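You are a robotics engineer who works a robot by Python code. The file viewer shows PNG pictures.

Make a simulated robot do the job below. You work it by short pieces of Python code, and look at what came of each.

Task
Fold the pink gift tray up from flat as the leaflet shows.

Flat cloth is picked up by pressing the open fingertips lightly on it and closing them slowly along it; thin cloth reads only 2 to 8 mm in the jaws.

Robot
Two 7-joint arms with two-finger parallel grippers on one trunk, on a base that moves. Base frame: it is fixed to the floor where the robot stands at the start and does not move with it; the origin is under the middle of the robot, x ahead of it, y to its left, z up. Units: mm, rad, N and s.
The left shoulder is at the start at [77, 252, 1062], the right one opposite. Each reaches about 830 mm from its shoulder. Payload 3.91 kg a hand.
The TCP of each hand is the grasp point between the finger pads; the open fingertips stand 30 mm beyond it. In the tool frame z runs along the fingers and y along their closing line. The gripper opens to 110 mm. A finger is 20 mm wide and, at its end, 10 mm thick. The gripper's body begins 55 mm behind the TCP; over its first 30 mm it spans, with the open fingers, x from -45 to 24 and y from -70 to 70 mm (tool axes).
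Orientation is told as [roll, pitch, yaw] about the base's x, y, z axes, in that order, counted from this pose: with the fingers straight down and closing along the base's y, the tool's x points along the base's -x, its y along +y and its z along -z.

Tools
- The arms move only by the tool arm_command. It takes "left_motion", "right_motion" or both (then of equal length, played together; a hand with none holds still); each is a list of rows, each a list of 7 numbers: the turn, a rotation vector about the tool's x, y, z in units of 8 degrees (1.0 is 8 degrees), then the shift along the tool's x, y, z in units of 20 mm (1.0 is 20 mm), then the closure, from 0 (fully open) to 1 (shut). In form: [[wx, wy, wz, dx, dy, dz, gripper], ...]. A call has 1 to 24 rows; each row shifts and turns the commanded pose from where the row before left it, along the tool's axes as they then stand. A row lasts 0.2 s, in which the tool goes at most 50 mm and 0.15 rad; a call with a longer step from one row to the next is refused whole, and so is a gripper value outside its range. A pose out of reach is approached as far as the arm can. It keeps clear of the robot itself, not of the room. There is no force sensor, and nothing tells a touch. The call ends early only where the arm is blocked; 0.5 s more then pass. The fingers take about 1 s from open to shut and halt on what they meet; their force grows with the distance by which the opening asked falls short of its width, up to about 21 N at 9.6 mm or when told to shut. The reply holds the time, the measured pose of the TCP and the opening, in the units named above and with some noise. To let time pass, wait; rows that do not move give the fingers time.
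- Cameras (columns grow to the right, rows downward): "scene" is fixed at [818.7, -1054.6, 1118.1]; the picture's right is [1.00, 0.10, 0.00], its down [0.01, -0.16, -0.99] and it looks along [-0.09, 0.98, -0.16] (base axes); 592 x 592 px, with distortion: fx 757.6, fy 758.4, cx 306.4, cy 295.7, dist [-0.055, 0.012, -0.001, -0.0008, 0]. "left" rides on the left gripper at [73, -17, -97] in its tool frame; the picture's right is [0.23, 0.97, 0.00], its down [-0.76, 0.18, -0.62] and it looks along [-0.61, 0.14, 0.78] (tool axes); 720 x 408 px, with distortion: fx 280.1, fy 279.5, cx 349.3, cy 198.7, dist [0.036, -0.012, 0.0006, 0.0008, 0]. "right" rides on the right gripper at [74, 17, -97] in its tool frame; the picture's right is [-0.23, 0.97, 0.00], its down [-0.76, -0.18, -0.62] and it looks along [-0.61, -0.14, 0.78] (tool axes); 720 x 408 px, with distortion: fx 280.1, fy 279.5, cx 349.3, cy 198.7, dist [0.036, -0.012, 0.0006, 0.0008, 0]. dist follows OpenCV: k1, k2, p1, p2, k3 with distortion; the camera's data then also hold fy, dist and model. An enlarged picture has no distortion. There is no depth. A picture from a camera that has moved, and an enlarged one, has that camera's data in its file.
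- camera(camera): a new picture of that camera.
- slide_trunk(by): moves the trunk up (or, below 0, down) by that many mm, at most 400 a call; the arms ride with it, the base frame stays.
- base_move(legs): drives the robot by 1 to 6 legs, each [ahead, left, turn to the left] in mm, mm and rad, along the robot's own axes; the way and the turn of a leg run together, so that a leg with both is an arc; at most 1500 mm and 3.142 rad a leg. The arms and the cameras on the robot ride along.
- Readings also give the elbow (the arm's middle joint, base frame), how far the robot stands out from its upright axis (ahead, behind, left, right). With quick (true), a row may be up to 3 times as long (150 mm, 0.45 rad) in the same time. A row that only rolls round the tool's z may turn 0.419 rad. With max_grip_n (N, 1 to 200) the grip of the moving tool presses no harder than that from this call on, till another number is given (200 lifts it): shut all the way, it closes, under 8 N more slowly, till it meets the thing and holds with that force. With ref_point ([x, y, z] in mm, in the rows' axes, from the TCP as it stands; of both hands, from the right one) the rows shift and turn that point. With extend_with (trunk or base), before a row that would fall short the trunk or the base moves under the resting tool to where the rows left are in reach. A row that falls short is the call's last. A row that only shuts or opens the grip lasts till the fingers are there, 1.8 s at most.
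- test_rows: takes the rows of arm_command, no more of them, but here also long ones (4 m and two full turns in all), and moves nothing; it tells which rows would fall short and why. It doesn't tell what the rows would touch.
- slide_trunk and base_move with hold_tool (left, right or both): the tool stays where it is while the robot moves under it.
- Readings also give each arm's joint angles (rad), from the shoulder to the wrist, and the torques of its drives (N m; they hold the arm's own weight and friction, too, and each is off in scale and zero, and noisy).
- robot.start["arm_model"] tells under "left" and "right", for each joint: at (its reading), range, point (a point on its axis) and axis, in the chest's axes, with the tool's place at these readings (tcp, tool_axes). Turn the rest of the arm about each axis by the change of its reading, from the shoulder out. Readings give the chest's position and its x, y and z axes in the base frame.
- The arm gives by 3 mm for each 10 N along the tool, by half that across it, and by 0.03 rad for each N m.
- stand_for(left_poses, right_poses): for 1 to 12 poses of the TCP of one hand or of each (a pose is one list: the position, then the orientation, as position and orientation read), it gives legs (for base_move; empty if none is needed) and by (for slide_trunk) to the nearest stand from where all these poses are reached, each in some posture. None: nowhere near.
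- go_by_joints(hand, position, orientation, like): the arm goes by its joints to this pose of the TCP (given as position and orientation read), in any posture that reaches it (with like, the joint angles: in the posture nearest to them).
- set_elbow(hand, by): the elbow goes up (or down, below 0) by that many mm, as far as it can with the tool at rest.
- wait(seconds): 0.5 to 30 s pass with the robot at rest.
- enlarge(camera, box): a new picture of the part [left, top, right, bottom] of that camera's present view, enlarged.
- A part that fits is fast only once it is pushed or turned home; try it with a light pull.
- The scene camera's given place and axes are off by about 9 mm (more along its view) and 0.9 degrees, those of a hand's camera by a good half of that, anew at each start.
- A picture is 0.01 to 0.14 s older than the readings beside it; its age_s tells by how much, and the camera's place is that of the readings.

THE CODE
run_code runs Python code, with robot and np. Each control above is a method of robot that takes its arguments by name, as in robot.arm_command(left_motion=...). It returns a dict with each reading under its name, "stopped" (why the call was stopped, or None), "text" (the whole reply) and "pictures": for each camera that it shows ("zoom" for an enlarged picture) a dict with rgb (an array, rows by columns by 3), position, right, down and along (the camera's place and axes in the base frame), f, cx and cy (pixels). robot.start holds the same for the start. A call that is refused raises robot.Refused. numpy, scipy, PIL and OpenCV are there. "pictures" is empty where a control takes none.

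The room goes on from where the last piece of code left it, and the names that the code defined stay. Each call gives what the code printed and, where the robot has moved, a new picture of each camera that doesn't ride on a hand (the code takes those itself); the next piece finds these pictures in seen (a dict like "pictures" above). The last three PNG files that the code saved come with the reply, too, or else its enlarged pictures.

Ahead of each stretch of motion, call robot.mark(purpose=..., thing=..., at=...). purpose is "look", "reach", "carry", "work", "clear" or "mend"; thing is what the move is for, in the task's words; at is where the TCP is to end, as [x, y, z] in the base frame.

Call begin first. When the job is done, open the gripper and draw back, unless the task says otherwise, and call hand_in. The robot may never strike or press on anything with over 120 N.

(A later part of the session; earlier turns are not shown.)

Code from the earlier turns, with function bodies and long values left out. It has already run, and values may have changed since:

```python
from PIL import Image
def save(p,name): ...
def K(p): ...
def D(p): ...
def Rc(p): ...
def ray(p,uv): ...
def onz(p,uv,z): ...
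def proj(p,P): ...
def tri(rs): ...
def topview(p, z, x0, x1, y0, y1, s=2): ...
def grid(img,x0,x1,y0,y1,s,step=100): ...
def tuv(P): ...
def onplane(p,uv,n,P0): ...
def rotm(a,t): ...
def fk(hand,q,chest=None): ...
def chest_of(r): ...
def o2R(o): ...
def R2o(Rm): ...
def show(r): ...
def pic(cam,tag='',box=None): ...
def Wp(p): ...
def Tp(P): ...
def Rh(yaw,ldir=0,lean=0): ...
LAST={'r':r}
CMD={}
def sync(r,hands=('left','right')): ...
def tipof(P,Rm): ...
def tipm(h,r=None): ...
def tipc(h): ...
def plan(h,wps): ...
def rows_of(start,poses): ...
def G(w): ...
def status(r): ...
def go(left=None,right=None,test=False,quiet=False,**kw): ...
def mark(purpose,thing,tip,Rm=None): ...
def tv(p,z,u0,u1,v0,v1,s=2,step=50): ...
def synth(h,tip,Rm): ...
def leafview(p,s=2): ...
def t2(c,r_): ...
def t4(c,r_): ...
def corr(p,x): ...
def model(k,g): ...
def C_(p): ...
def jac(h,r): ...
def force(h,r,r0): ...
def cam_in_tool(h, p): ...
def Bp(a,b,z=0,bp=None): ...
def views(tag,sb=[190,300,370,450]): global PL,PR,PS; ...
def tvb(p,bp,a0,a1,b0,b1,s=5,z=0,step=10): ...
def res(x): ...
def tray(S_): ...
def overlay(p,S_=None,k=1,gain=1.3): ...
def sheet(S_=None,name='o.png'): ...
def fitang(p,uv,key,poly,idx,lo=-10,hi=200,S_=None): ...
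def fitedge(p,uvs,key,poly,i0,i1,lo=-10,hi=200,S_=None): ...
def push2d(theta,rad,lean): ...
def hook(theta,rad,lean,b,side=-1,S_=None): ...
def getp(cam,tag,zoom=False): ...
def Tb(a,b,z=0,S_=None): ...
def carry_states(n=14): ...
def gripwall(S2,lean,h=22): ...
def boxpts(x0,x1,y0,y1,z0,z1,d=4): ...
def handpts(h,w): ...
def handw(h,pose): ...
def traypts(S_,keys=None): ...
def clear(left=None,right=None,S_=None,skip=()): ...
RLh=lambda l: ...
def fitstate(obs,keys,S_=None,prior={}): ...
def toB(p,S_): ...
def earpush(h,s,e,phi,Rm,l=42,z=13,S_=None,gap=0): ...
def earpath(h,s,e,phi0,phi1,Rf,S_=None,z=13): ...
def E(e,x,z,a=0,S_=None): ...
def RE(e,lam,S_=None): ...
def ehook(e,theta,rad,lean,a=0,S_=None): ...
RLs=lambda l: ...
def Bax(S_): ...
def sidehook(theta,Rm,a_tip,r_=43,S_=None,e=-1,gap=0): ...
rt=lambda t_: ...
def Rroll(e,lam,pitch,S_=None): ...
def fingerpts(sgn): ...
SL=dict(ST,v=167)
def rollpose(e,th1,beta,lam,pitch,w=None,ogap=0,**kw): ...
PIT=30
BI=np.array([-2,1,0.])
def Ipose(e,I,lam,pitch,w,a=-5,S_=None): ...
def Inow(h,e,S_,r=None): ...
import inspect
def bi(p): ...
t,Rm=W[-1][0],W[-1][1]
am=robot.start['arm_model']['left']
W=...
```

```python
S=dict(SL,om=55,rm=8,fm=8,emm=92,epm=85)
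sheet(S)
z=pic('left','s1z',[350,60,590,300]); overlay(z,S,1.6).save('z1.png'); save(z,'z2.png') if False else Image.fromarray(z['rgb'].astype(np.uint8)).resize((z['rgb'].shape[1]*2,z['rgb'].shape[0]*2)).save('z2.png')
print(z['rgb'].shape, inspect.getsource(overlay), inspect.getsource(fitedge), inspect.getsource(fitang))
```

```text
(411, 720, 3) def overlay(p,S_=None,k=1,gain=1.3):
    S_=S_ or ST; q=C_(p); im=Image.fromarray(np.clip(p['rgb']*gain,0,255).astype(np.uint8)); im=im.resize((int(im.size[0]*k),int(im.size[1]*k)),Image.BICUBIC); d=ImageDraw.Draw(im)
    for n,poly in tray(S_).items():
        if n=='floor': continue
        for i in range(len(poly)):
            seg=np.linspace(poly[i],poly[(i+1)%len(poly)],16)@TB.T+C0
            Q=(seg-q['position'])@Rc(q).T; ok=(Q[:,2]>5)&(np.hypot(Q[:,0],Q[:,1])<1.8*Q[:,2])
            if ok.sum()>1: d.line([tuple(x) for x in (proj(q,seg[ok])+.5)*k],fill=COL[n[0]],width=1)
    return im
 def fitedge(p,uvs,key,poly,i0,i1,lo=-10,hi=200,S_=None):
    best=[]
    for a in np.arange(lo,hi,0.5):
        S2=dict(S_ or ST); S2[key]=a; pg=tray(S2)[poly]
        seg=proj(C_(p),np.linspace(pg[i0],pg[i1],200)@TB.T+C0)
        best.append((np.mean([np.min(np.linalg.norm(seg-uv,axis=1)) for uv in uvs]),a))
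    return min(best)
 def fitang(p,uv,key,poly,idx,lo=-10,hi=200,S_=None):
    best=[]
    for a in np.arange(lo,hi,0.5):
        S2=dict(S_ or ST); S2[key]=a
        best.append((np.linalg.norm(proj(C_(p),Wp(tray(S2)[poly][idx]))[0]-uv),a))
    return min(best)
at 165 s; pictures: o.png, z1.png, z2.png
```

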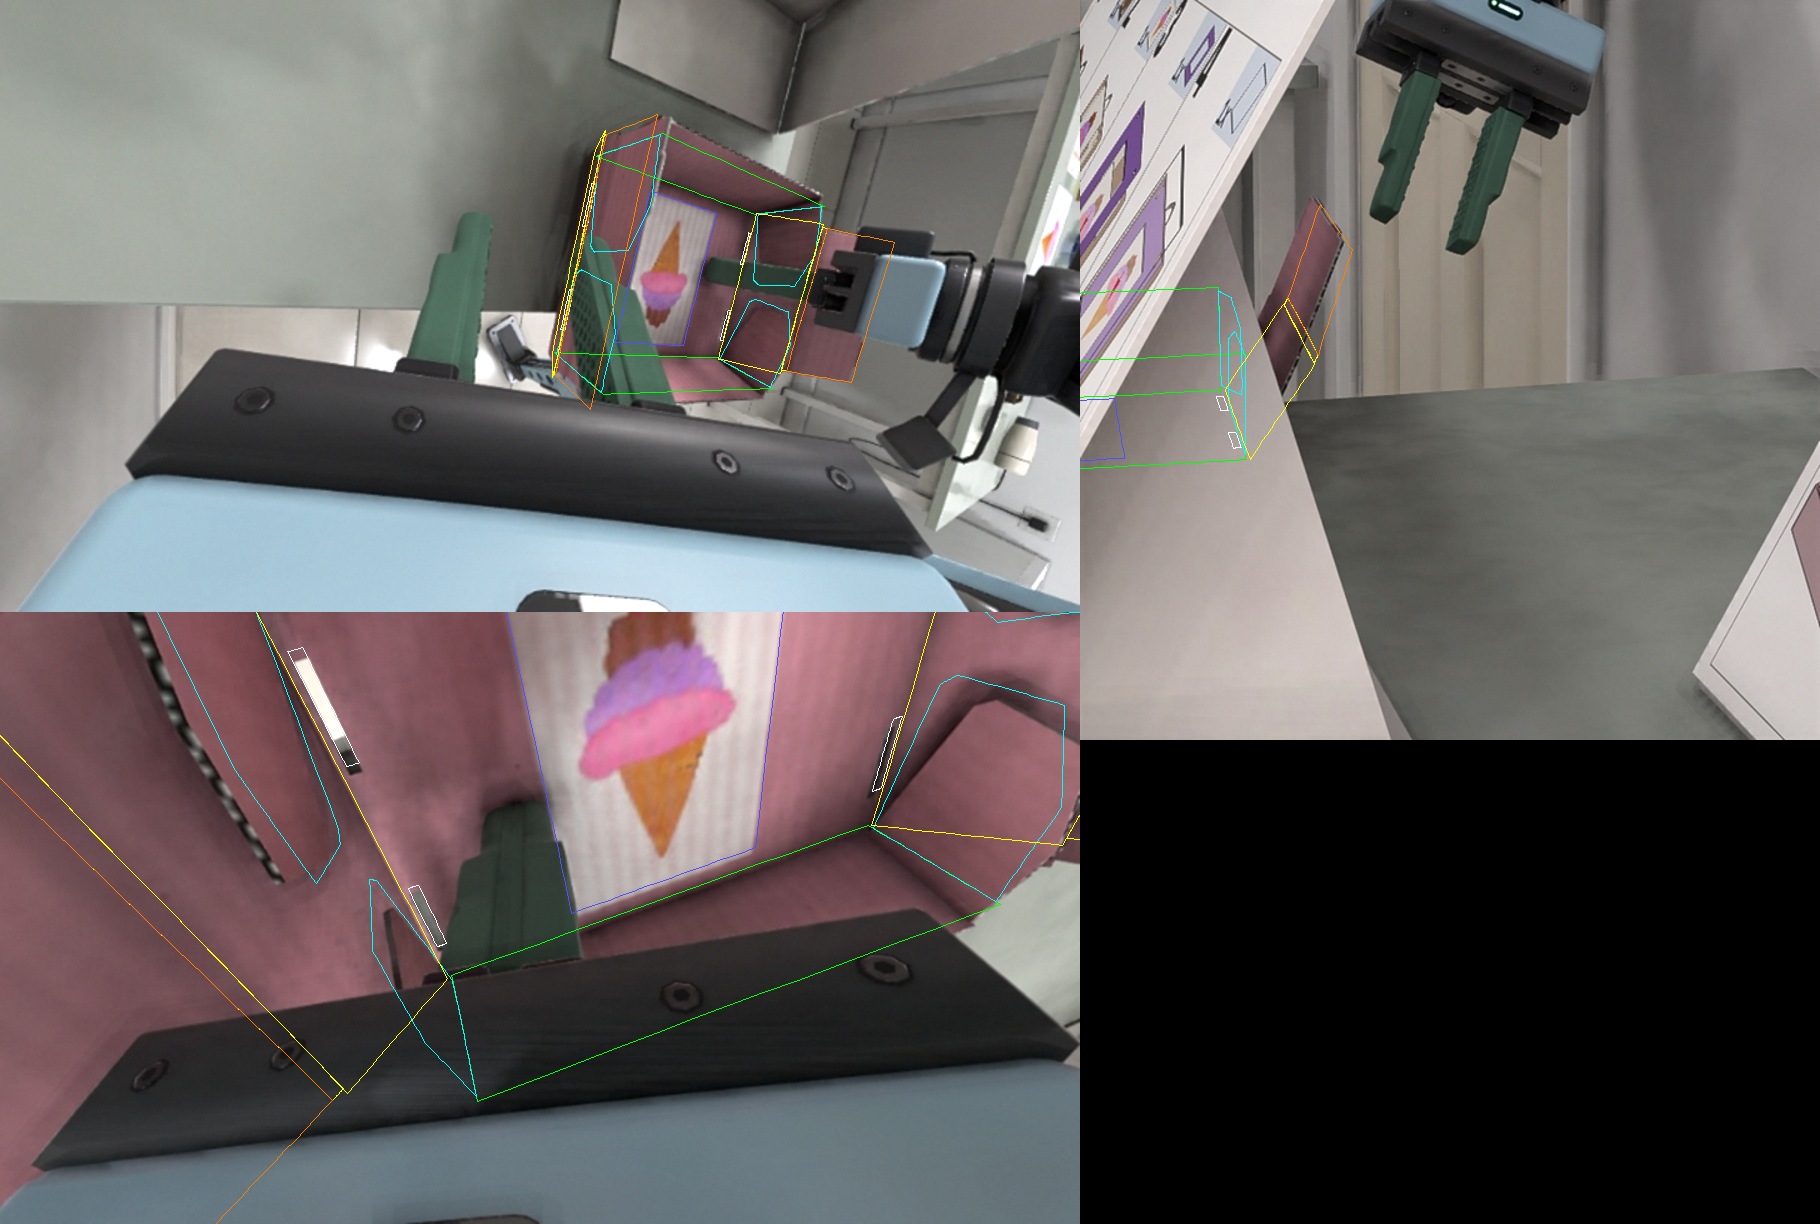

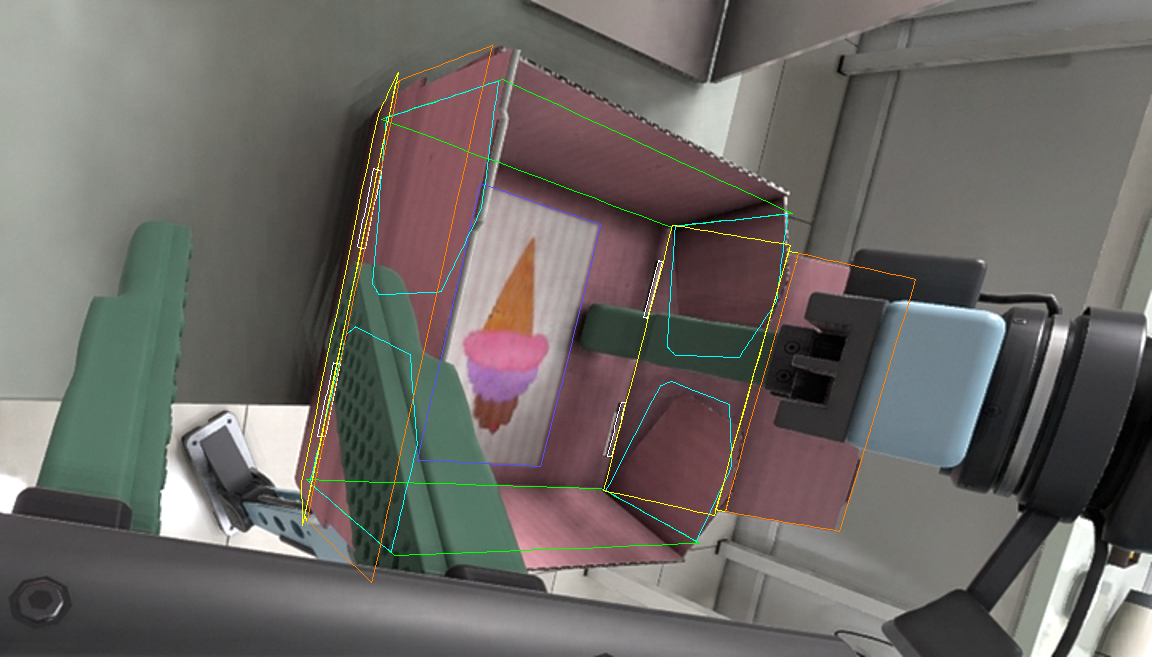

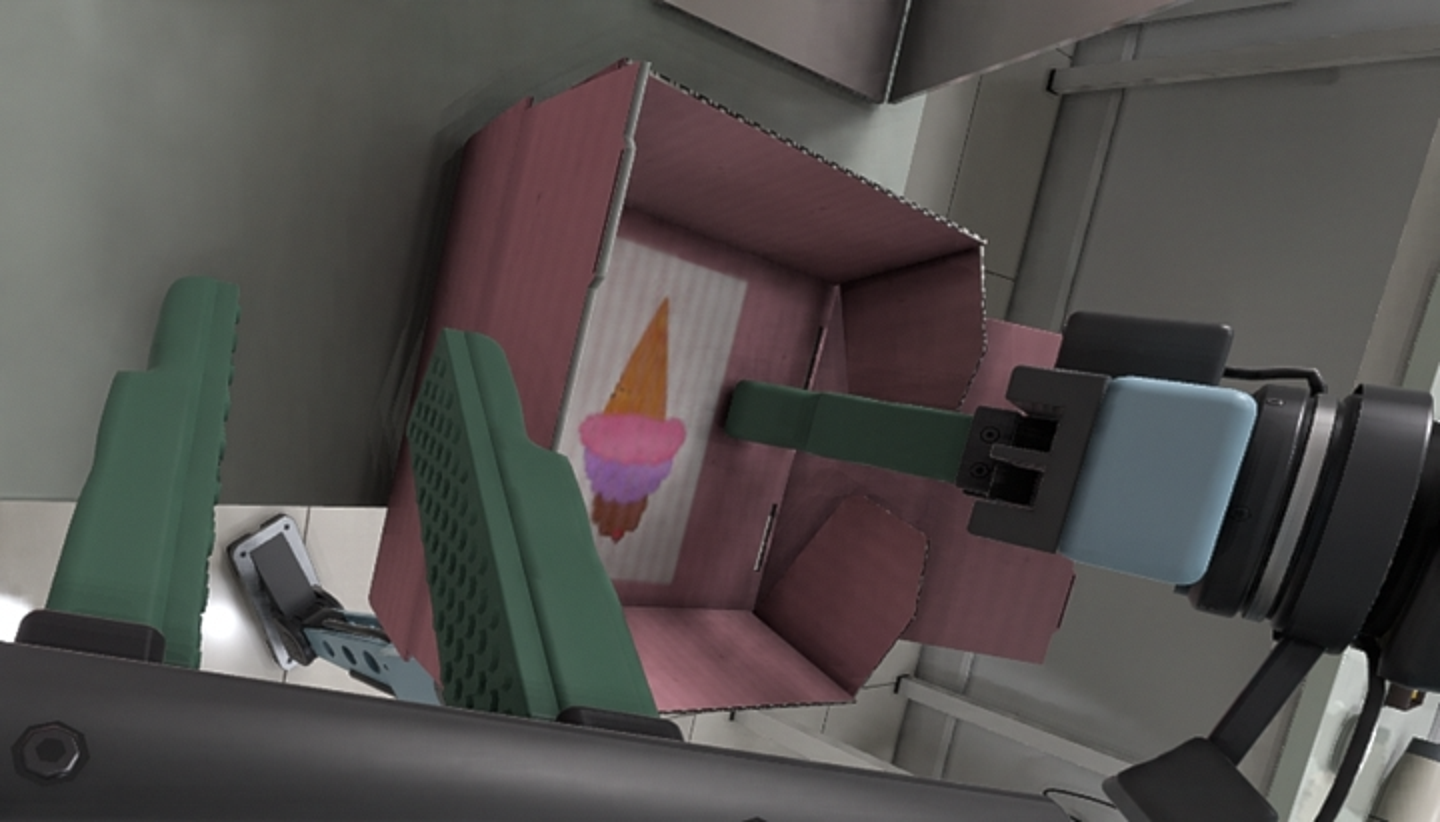

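```python
h=lambda x,y:np.array([x,y])/2-0.25
obs=[(z,h(985,241),('wm',2)),(z,h(856,700),('wp',2)),(z,h(645,64),('fm',3)),(z,h(528,99),('om',3)),(z,h(470,140),('om',0)),(z,h(747,281),(-55.7,39.5)),(z,h(672,584),(55.7,39.5)),(z,h(755,610),('wp',1)),(z,h(838,286),('wm',1)),(z,h(370,597),('om',2)),
 (z,h(928,545),('epp',4)),(z,h(987,348),('emp',4))]
S1=fitstate(obs,['u','v','ang','wm','wp','om','fm','epp','emp'],dict(S,rm=5))
o=lambda x,y:np.array([x,y-612])/1.5-0.17
obs=[(PR,o(575,911),(-55.7,39.5)),(PR,o(757,849),(-55.7,-39.5)),(PR,o(972,925),('wm',3)),(PR,o(872,826),('wm',0)),(PR,o(995,699),('emm',2)),(PR,o(282,881),('epp',3))]
S2=fitstate(obs,['u','v','ang','wm','emm','epp'],dict(S1))
sheet(S1); overlay(z,S1,1.6).save('z1.png')
```

```text
{'u': -217.7, 'v': 166.6, 'ang': 85.8, 'wm': 69.4, 'wp': 84.7, 'om': 55.0, 'fm': 16.4, 'epp': 80.6, 'emp': 95.3} res [  3.7   0.7  10.1 -12.7   3.2  -8.5  -9.6  -9.6   5.6  -1.8   3.7   1.2
   1.6  -0.1  -2.4   2.    0.7   1.3   4.9  23.3  -7.8  15.9   0.4  -0.7]
{'u': -214.9, 'v': 167.4, 'ang': 86.3, 'wm': 68.5, 'emm': 93.5, 'epp': 74.4} res [-1.4 -0.5 -0.3 -1.5  3.2  0.2 -2.4 -0.   0.7  1.8  0.   0.2]
at 165 s; pictures: o.png, z1.png
```

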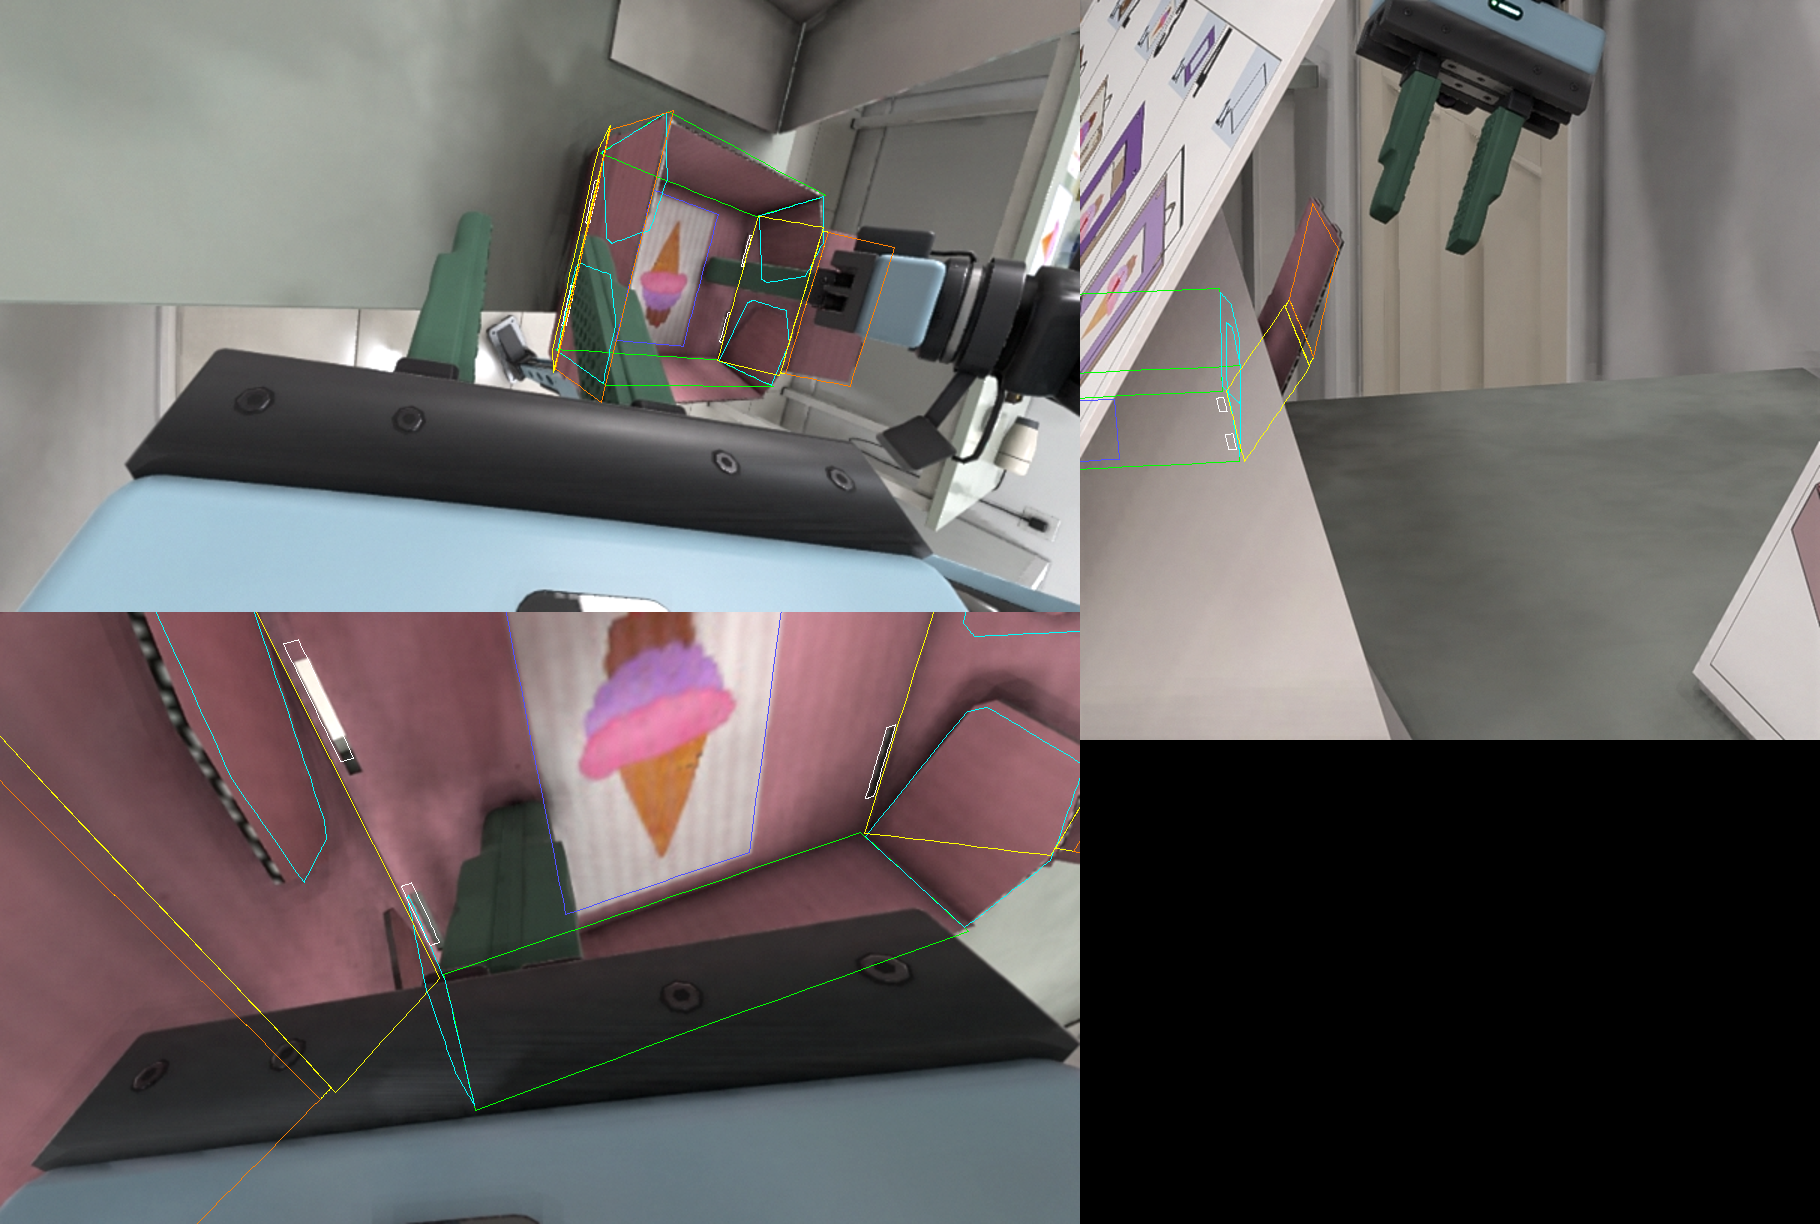

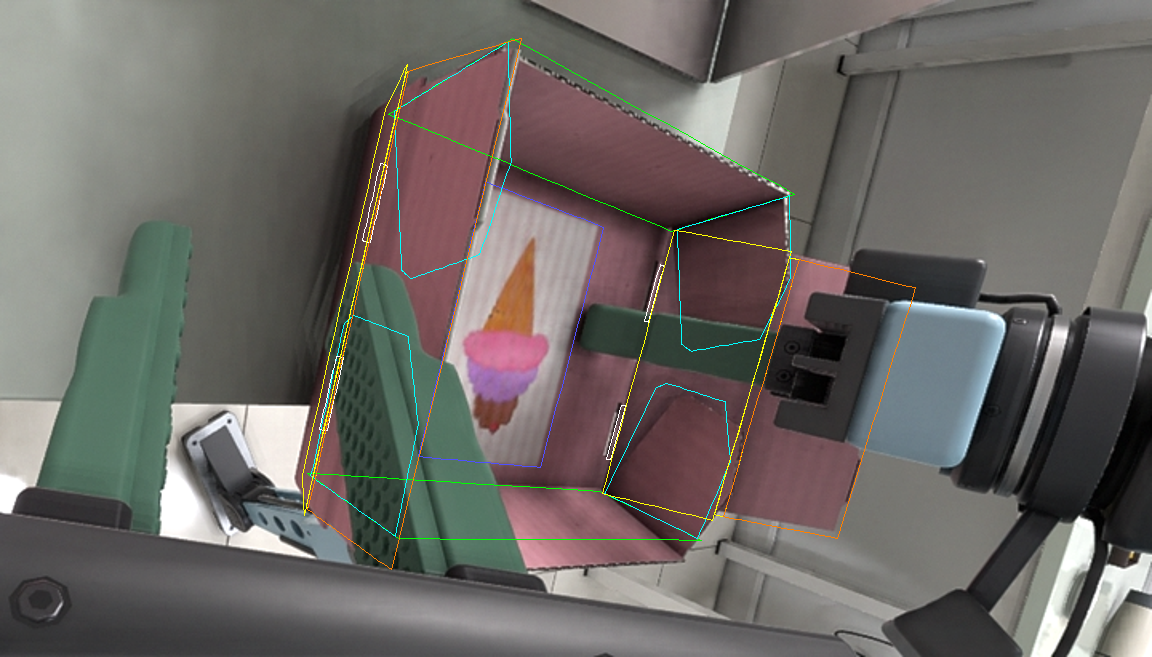

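```python
so=lambda x,y:np.array([x-1080,y])/1.25-0.1
obs=[(z,h(985,241),('wm',2)),(z,h(856,700),('wp',2)),(z,h(645,64),('fm',3)),(z,h(747,281),(-55.7,39.5)),(z,h(672,584),(55.7,39.5)),(z,h(755,610),('wp',1)),(z,h(838,286),('wm',1)),(z,h(370,597),('om',2)),(z,h(528,99),('om',3)),
 (z,h(928,545),('epp',4)),(z,h(987,348),('emp',4))]
for k in ('wm','wp','fm','om'): print(k,[proj(C_(z),Wp(p))[0].round()*2 for p in tray(dict(S,wm=69,wp=69,om=60,rm=5,fm=5))[k]])
S=dict(SL,om=60,rm=5,fm=5,wm=69,wp=69,emm=93,epm=90,epp=77,emp=85,u=-215.5,v=167.2,ang=86.5)
sheet(S); overlay(z,S,1.6).save('z1.png')
```

```text
wm [array([476., 148.]), array([836., 282.]), array([988., 234.]), array([628.,  52.])]
wp [array([382., 598.]), array([752., 610.]), array([858., 702.]), array([476., 728.])]
fm [array([520., 104.]), array([402., 654.]), array([484., 732.]), array([636.,  60.])]
om [array([472., 142.]), array([376., 602.]), array([396., 660.]), array([516.,  94.])]
at 165 s; pictures: o.png, z1.png
```

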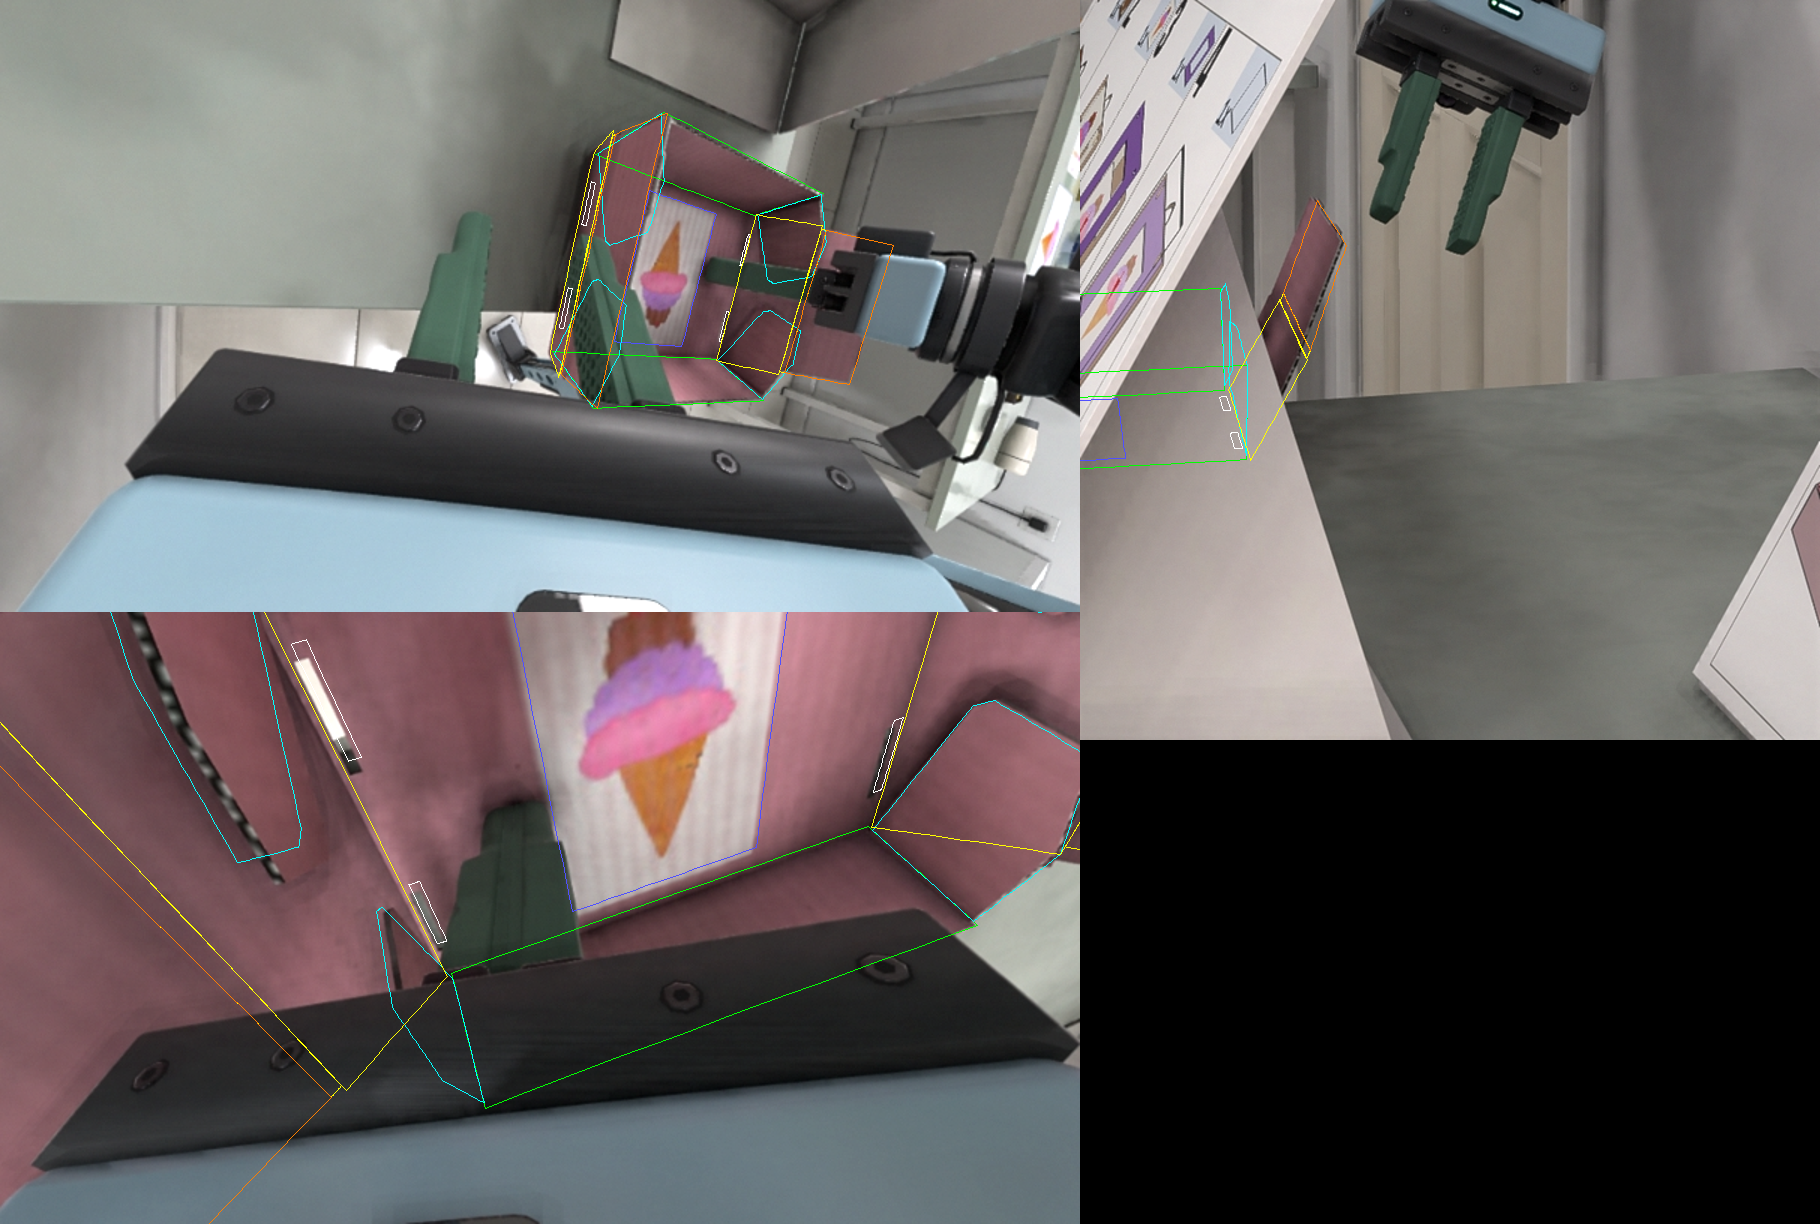

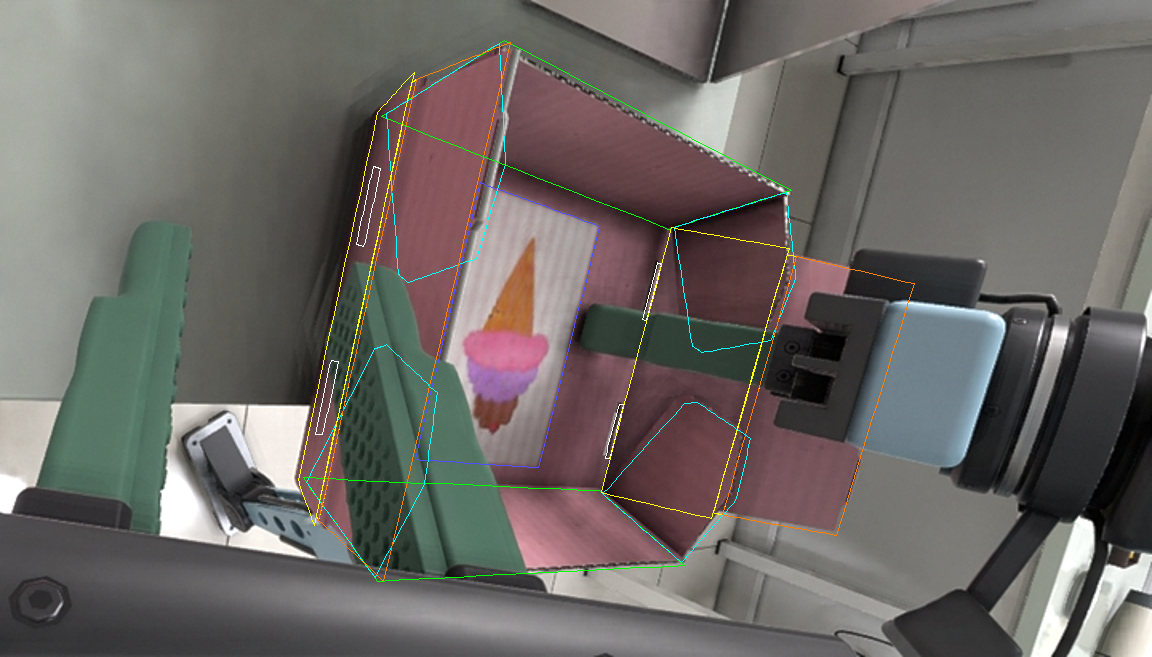

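```python
SL=dict(SL,om=62,rm=4,fm=4,wm=69.5,wp=69.5,emm=93,epm=90,epp=78,emp=87,u=-215.5,v=167.3,ang=86.5); ST=dict(SL)
u_=lambda t:np.array([np.cos(np.radians(t)),np.sin(np.radians(t))])
def grippose(e,th1,phi,pitch,r=25,a=-5,S_=None,lag=0):
    S_=S_ or ST
    p=52.3*u_(th1)+4.2*u_((th1+phi)/2)+r*u_(phi)
    return E(e,p[0],p[1],a,S_),Rroll(e,90-phi-lag,pitch,S_)
def clearat(h,pose,S_,skip=()):
    keep=CMD[h]; P=Wp(pose[0])-30*pose[1][:,2]; CMD[h]=[P,pose[1],pose[2]]
    try: clear(**{h:[(pose[0],pose[1],pose[2],20)]},S_=S_,skip=skip)
    finally: CMD[h]=keep
for pitch,a in ((30,-5),(20,-10),(15,-20),(0,0)):
  for th1,phi in ((10,130),(20,140)):
    print(pitch,a,th1,phi,end=' '); S_=dict(SL,om=th1,rm=(phi-th1)/2,fm=(phi-th1)/2)
    t,Rm=grippose(-1,th1,phi,pitch,a=a,S_=SL); clearat('left',(t,Rm,1.0),S_,skip=('fm','rm'))
```

```text
30 -5 10 130 1 rows; clearances <30: {'hands': (21.6, 0), 'lf:table': (23.5, 0), 'lf:emm': (19.3, 0), 'lf:epm': (0.6, 0), 'lf:om': (16.0, 0), 'lb:wp': (15.2, 0), 'lb:epm': (18.7, 0), 'rf:table': (0.0, 0), 'rf:floor': (0.8, 0), 'rf:emp': (10.6, 0), 'rf:op': (25.2, 0), 'rb:emp': (16.7, 0), 'rb:epp': (21.3, 0), 'rb:rp': (28.5, 0), 'rb:fp': (25.7, 0)}
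30 -5 20 140 1 rows; clearances <30: {'hands': (0.8, 0), 'lf:table': (28.8, 0), 'lf:emm': (14.7, 0), 'lf:epm': (0.8, 0), 'lf:om': (16.0, 0), 'lb:wp': (10.4, 0), 'lb:epm': (25.2, 0), 'rf:table': (0.0, 0), 'rf:floor': (0.8, 0), 'rf:emp': (10.6, 0), 'rf:op': (25.2, 0), 'rb:emp': (16.7, 0), 'rb:epp': (21.3, 0), 'rb:rp': (28.5, 0), 'rb:fp': (25.7, 0)}
20 -10 10 130 1 rows; clearances <30: {'hands': (12.5, 0), 'lf:table': (24.7, 0), 'lf:emm': (12.9, 0), 'lf:epm': (4.5, 0), 'lf:om': (17.3, 0), 'lb:epm': (27.3, 0), 'rf:table': (0.0, 0), 'rf:floor': (0.8, 0), 'rf:emp': (10.6, 0), 'rf:op': (25.2, 0), 'rb:emp': (16.7, 0), 'rb:epp': (21.3, 0), 'rb:rp': (28.5, 0), 'rb:fp': (25.7, 0)}
20 -10 20 140 1 rows; clearances <30: {'hands': (0.7, 0), 'lf:table': (29.8, 0), 'lf:emm': (7.7, 0), 'lf:epm': (5.4, 0), 'lf:om': (17.3, 0), 'lb:wp': (26.6, 0), 'rf:table': (0.0, 0), 'rf:floor': (0.8, 0), 'rf:emp': (10.6, 0), 'rf:op': (25.2, 0), 'rb:emp': (16.7, 0), 'rb:epp': (21.3, 0), 'rb:rp': (28.5, 0), 'rb:fp': (25.7, 0)}
15 -20 10 130 1 rows; clearances <30: {'hands': (1.2, 0), 'lf:table': (25.4, 0), 'lf:emm': (3.6, 0), 'lf:epm': (17.7, 0), 'lf:om': (18.1, 0), 'rf:table': (0.0, 0), 'rf:floor': (0.8, 0), 'rf:emp': (10.6, 0), 'rf:op': (25.2, 0), 'rb:emp': (16.7, 0), 'rb:epp': (21.3, 0), 'rb:rp': (28.5, 0), 'rb:fp': (25.7, 0)}
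15 -20 20 140 1 rows; clearances <30: {'hands': (0.5, 0), 'lf:emm': (1.6, 0), 'lf:epm': (17.6, 0), 'lf:om': (18.1, 0), 'rf:table': (0.0, 0), 'rf:floor': (0.8, 0), 'rf:emp': (10.6, 0), 'rf:op': (25.2, 0), 'rb:emp': (16.7, 0), 'rb:epp': (21.3, 0), 'rb:rp': (28.5, 0), 'rb:fp': (25.7, 0)}
0 0 10 130 1 rows; clearances <30: {'hands': (3.2, 0), 'lf:table': (27.4, 0), 'lf:emm': (10.6, 0), 'lf:epm': (9.3, 0), 'lf:om': (20.3, 0), 'rf:table': (0.0, 0), 'rf:floor': (0.8, 0), 'rf:emp': (10.6, 0), 'rf:op': (25.2, 0), 'rb:emp': (16.7, 0), 'rb:epp': (21.3, 0), 'rb:rp': (28.5, 0), 'rb:fp': (25.7, 0)}
0 0 20 140 1 rows; clearances <30: {'hands': (1.2, 0), 'lf:emm': (7.6, 0), 'lf:epm': (6.6, 0), 'lf:om': (20.3, 0), 'rf:table': (0.0, 0), 'rf:floor': (0.8, 0), 'rf:emp': (10.6, 0), 'rf:op': (25.2, 0), 'rb:emp': (16.7, 0), 'rb:epp': (21.3, 0), 'rb:rp': (28.5, 0), 'rb:fp': (25.7, 0)}
at 165 s; pictures: none, as the robot has not moved
```

```python
BI=np.array([-2.5,0.5,2.0])
def gp(e,th1,phi,w,step,r=25,a=-10,pitch=30,S_=None,lag=0,n=1):
    t,Rm=grippose(e,th1,phi,pitch,r=r,a=a,S_=S_,lag=lag); return (t+BI,Rm,G(w),step,n)
W=[(E(-1,72,112,-10,SL)+BI,Rroll(-1,22,30,SL),G(24),22),gp(-1,62,70,20,20,r=64,S_=SL),gp(-1,62,70,18,16,r=25,S_=SL)]
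clear(left=W,S_=SL); go(left=W,test=True)
W2=[gp(-1,*x,1.6,10,S_=SL) for x in ((62,70),(52,80),(40,90),(28,102),(15,115),(4,128))]
clear(left=W+W2); go(left=W+W2,test=True)
for w_ in W2: print(toB(w_[0],SL).round(1))
```

```text
7 rows; clearances <30: {'lf:om': (26.0, 6), 'lf:rm': (21.8, 6), 'lf:fm': (5.9, 5), 'rf:table': (0.0, 0), 'rf:floor': (0.8, 0), 'rf:emp': (10.6, 0), 'rf:op': (25.2, 0), 'rb:emp': (16.7, 0), 'rb:epp': (21.3, 0), 'rb:rp': (28.5, 0), 'rb:fp': (25.7, 0)}
7 rows: every row is in reach
18 rows; clearances <30: {'hands': (24.2, 17), 'lf:table': (20.1, 17), 'rf:table': (0.0, 0)}
18 rows: every row is in reach
[  -9.7 -127.3   74.5]
[  -9.7 -130.7   70.7]
[  -9.7 -134.3   63.4]
[  -9.7 -135.2   53.8]
[  -9.7 -134.2   41. ]
[  -9.7 -131.    28.2]
at 165 s; pictures: scene
```

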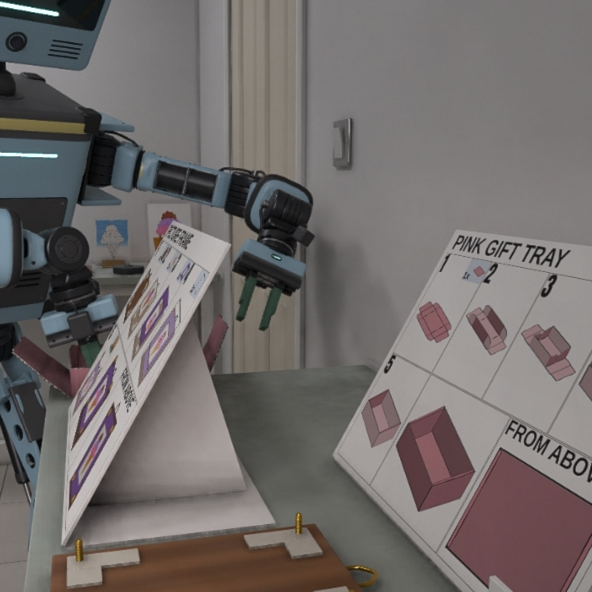

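```python
mark('reach','inner flap of the back end wall of the pink gift tray',W[-1][0],W[-1][1])
go(left=W+[gp(-1,62,70,1.6,10,S_=SL)])
views('s2',[150,280,370,450]); sheet(SL)
```

```text
left tip [-86.1 149.3 877.1] m-c [ 2.9 -0.6 -0. ] rot [ 0.1  0.1 -0. ] w 1.6 elbow [  50.  559. 1088.] q [ 1.69  0.69 -1.47  1.62 -1.59  0.9   0.26]
right tip [-268.3  155.8  802.8] m-c [ 2.3 -0.4  3.9] rot [-0.3 -0.  -0. ] w 0.0 elbow [-610.   52. 1052.] q [ 1.6   0.51 -1.58  1.88 -2.08  1.25 -1.05]
at 167 s; pictures: scene, v.png, o.png
```

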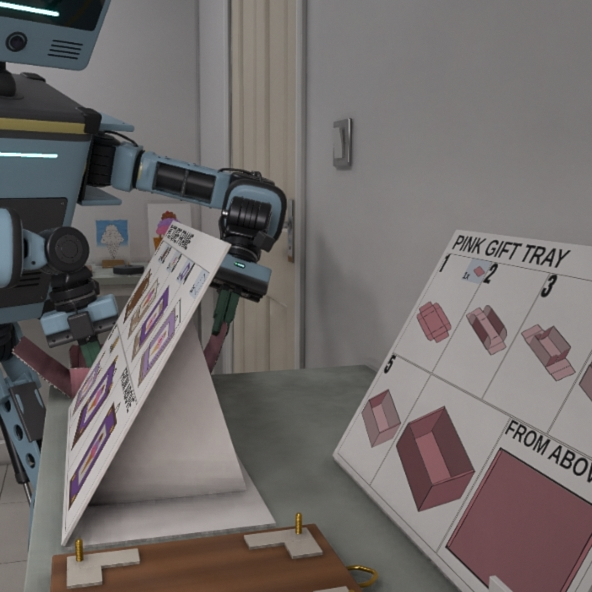

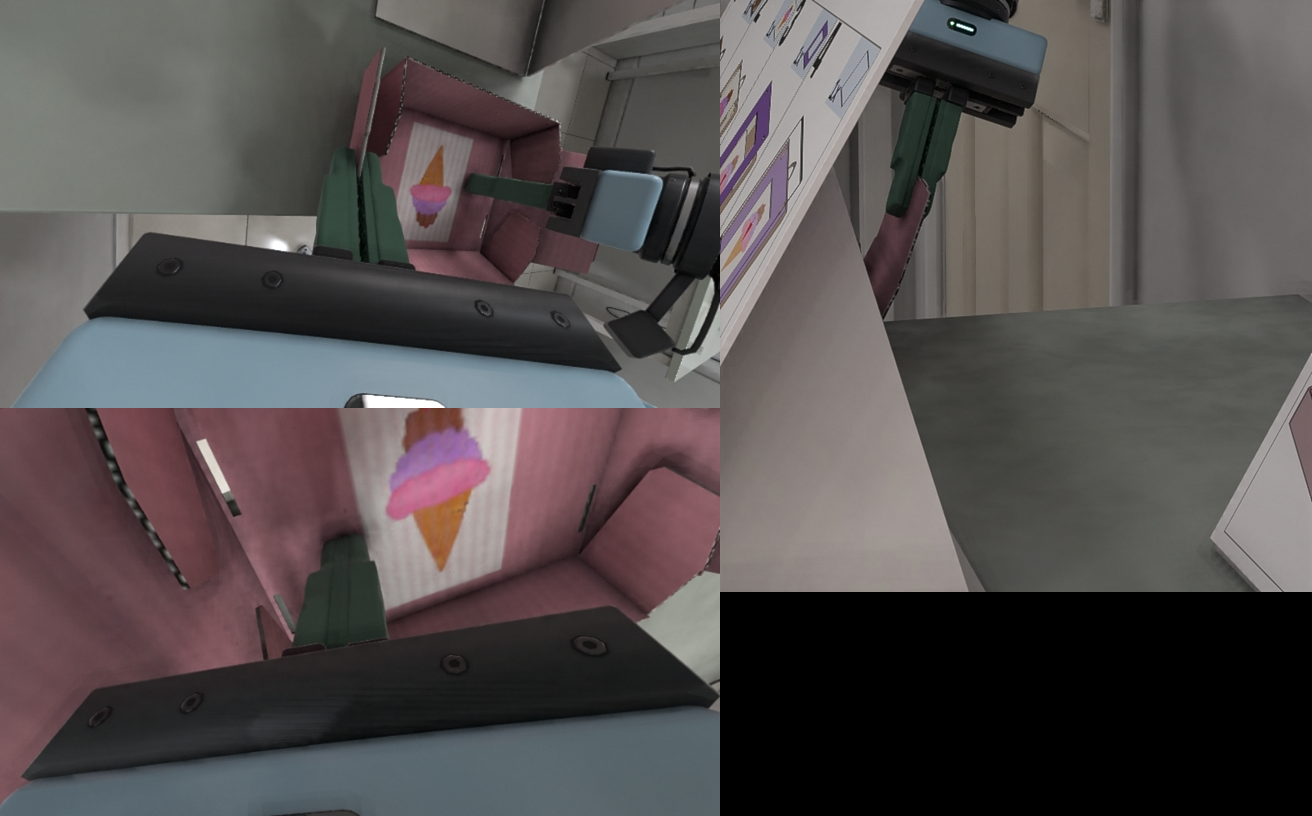

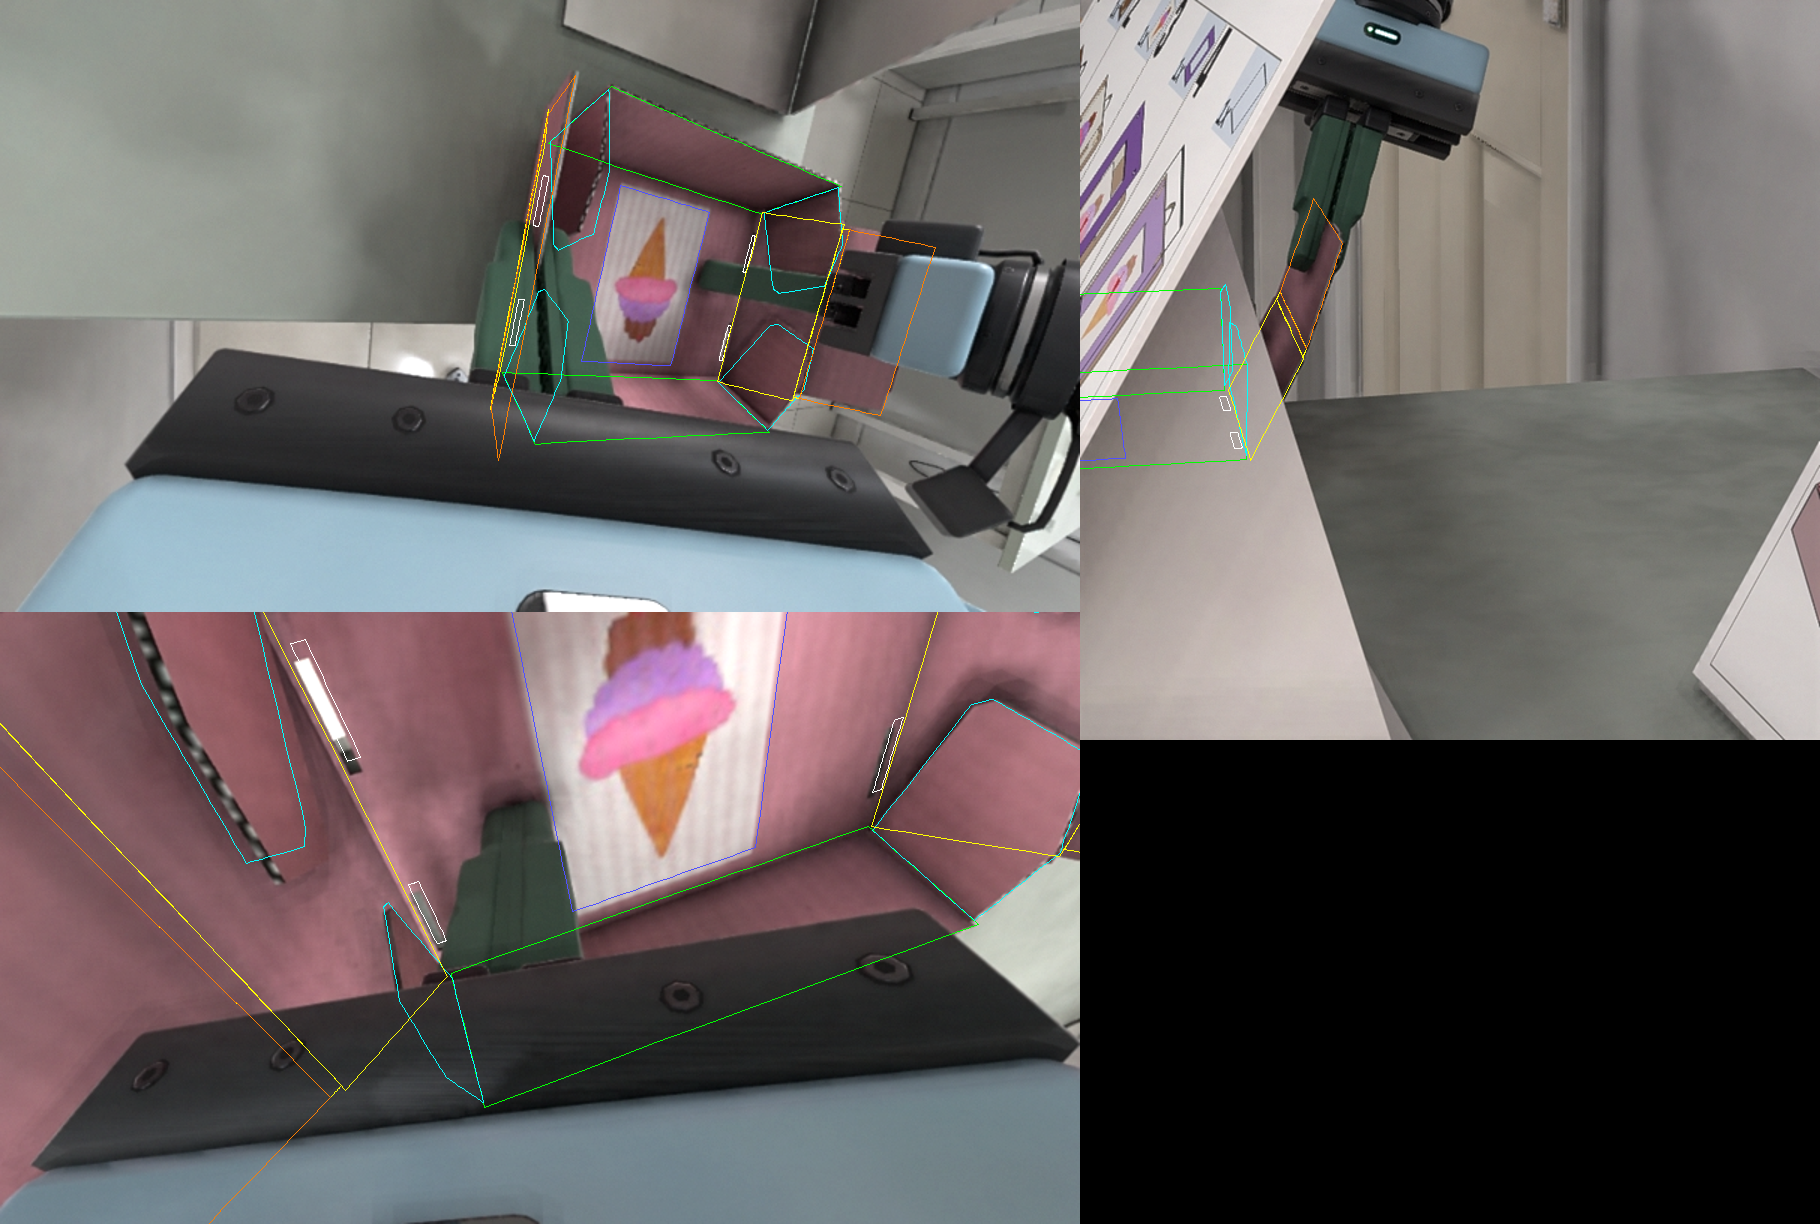

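```python
r0=LAST['r']
W2=[gp(-1,*x,1.6,8,S_=SL,n=2,lag=l) for x,l in (((52,80),1),((40,90),2),((28,102),3))]
mark('work','rim crease of the back end wall of the pink gift tray',W2[-1][0],W2[-1][1])
go(left=W2)
print(force('left',LAST['r'],r0))
views('s3',[150,280,370,450]); sheet(dict(SL,om=28,rm=37,fm=37))
```

```text
left tip [-78.9 149.5 855.6] m-c [ 2.2  0.1 -0.8] rot [-0.2 -0.1 -0.2] w 1.6 elbow [  40.  519. 1101.] q [ 1.78  0.59 -1.69  1.83 -2.34  1.12  0.69]
right tip [-267.8  156.   802.9] m-c [ 2.8 -0.2  4. ] rot [-0.4  0.1 -0. ] w 0.0 elbow [-611.   51. 1053.] q [ 1.61  0.51 -1.58  1.88 -2.08  1.25 -1.05]
[ 1.4  1.  -1.3]
at 169 s; pictures: scene, v.png, o.png
```

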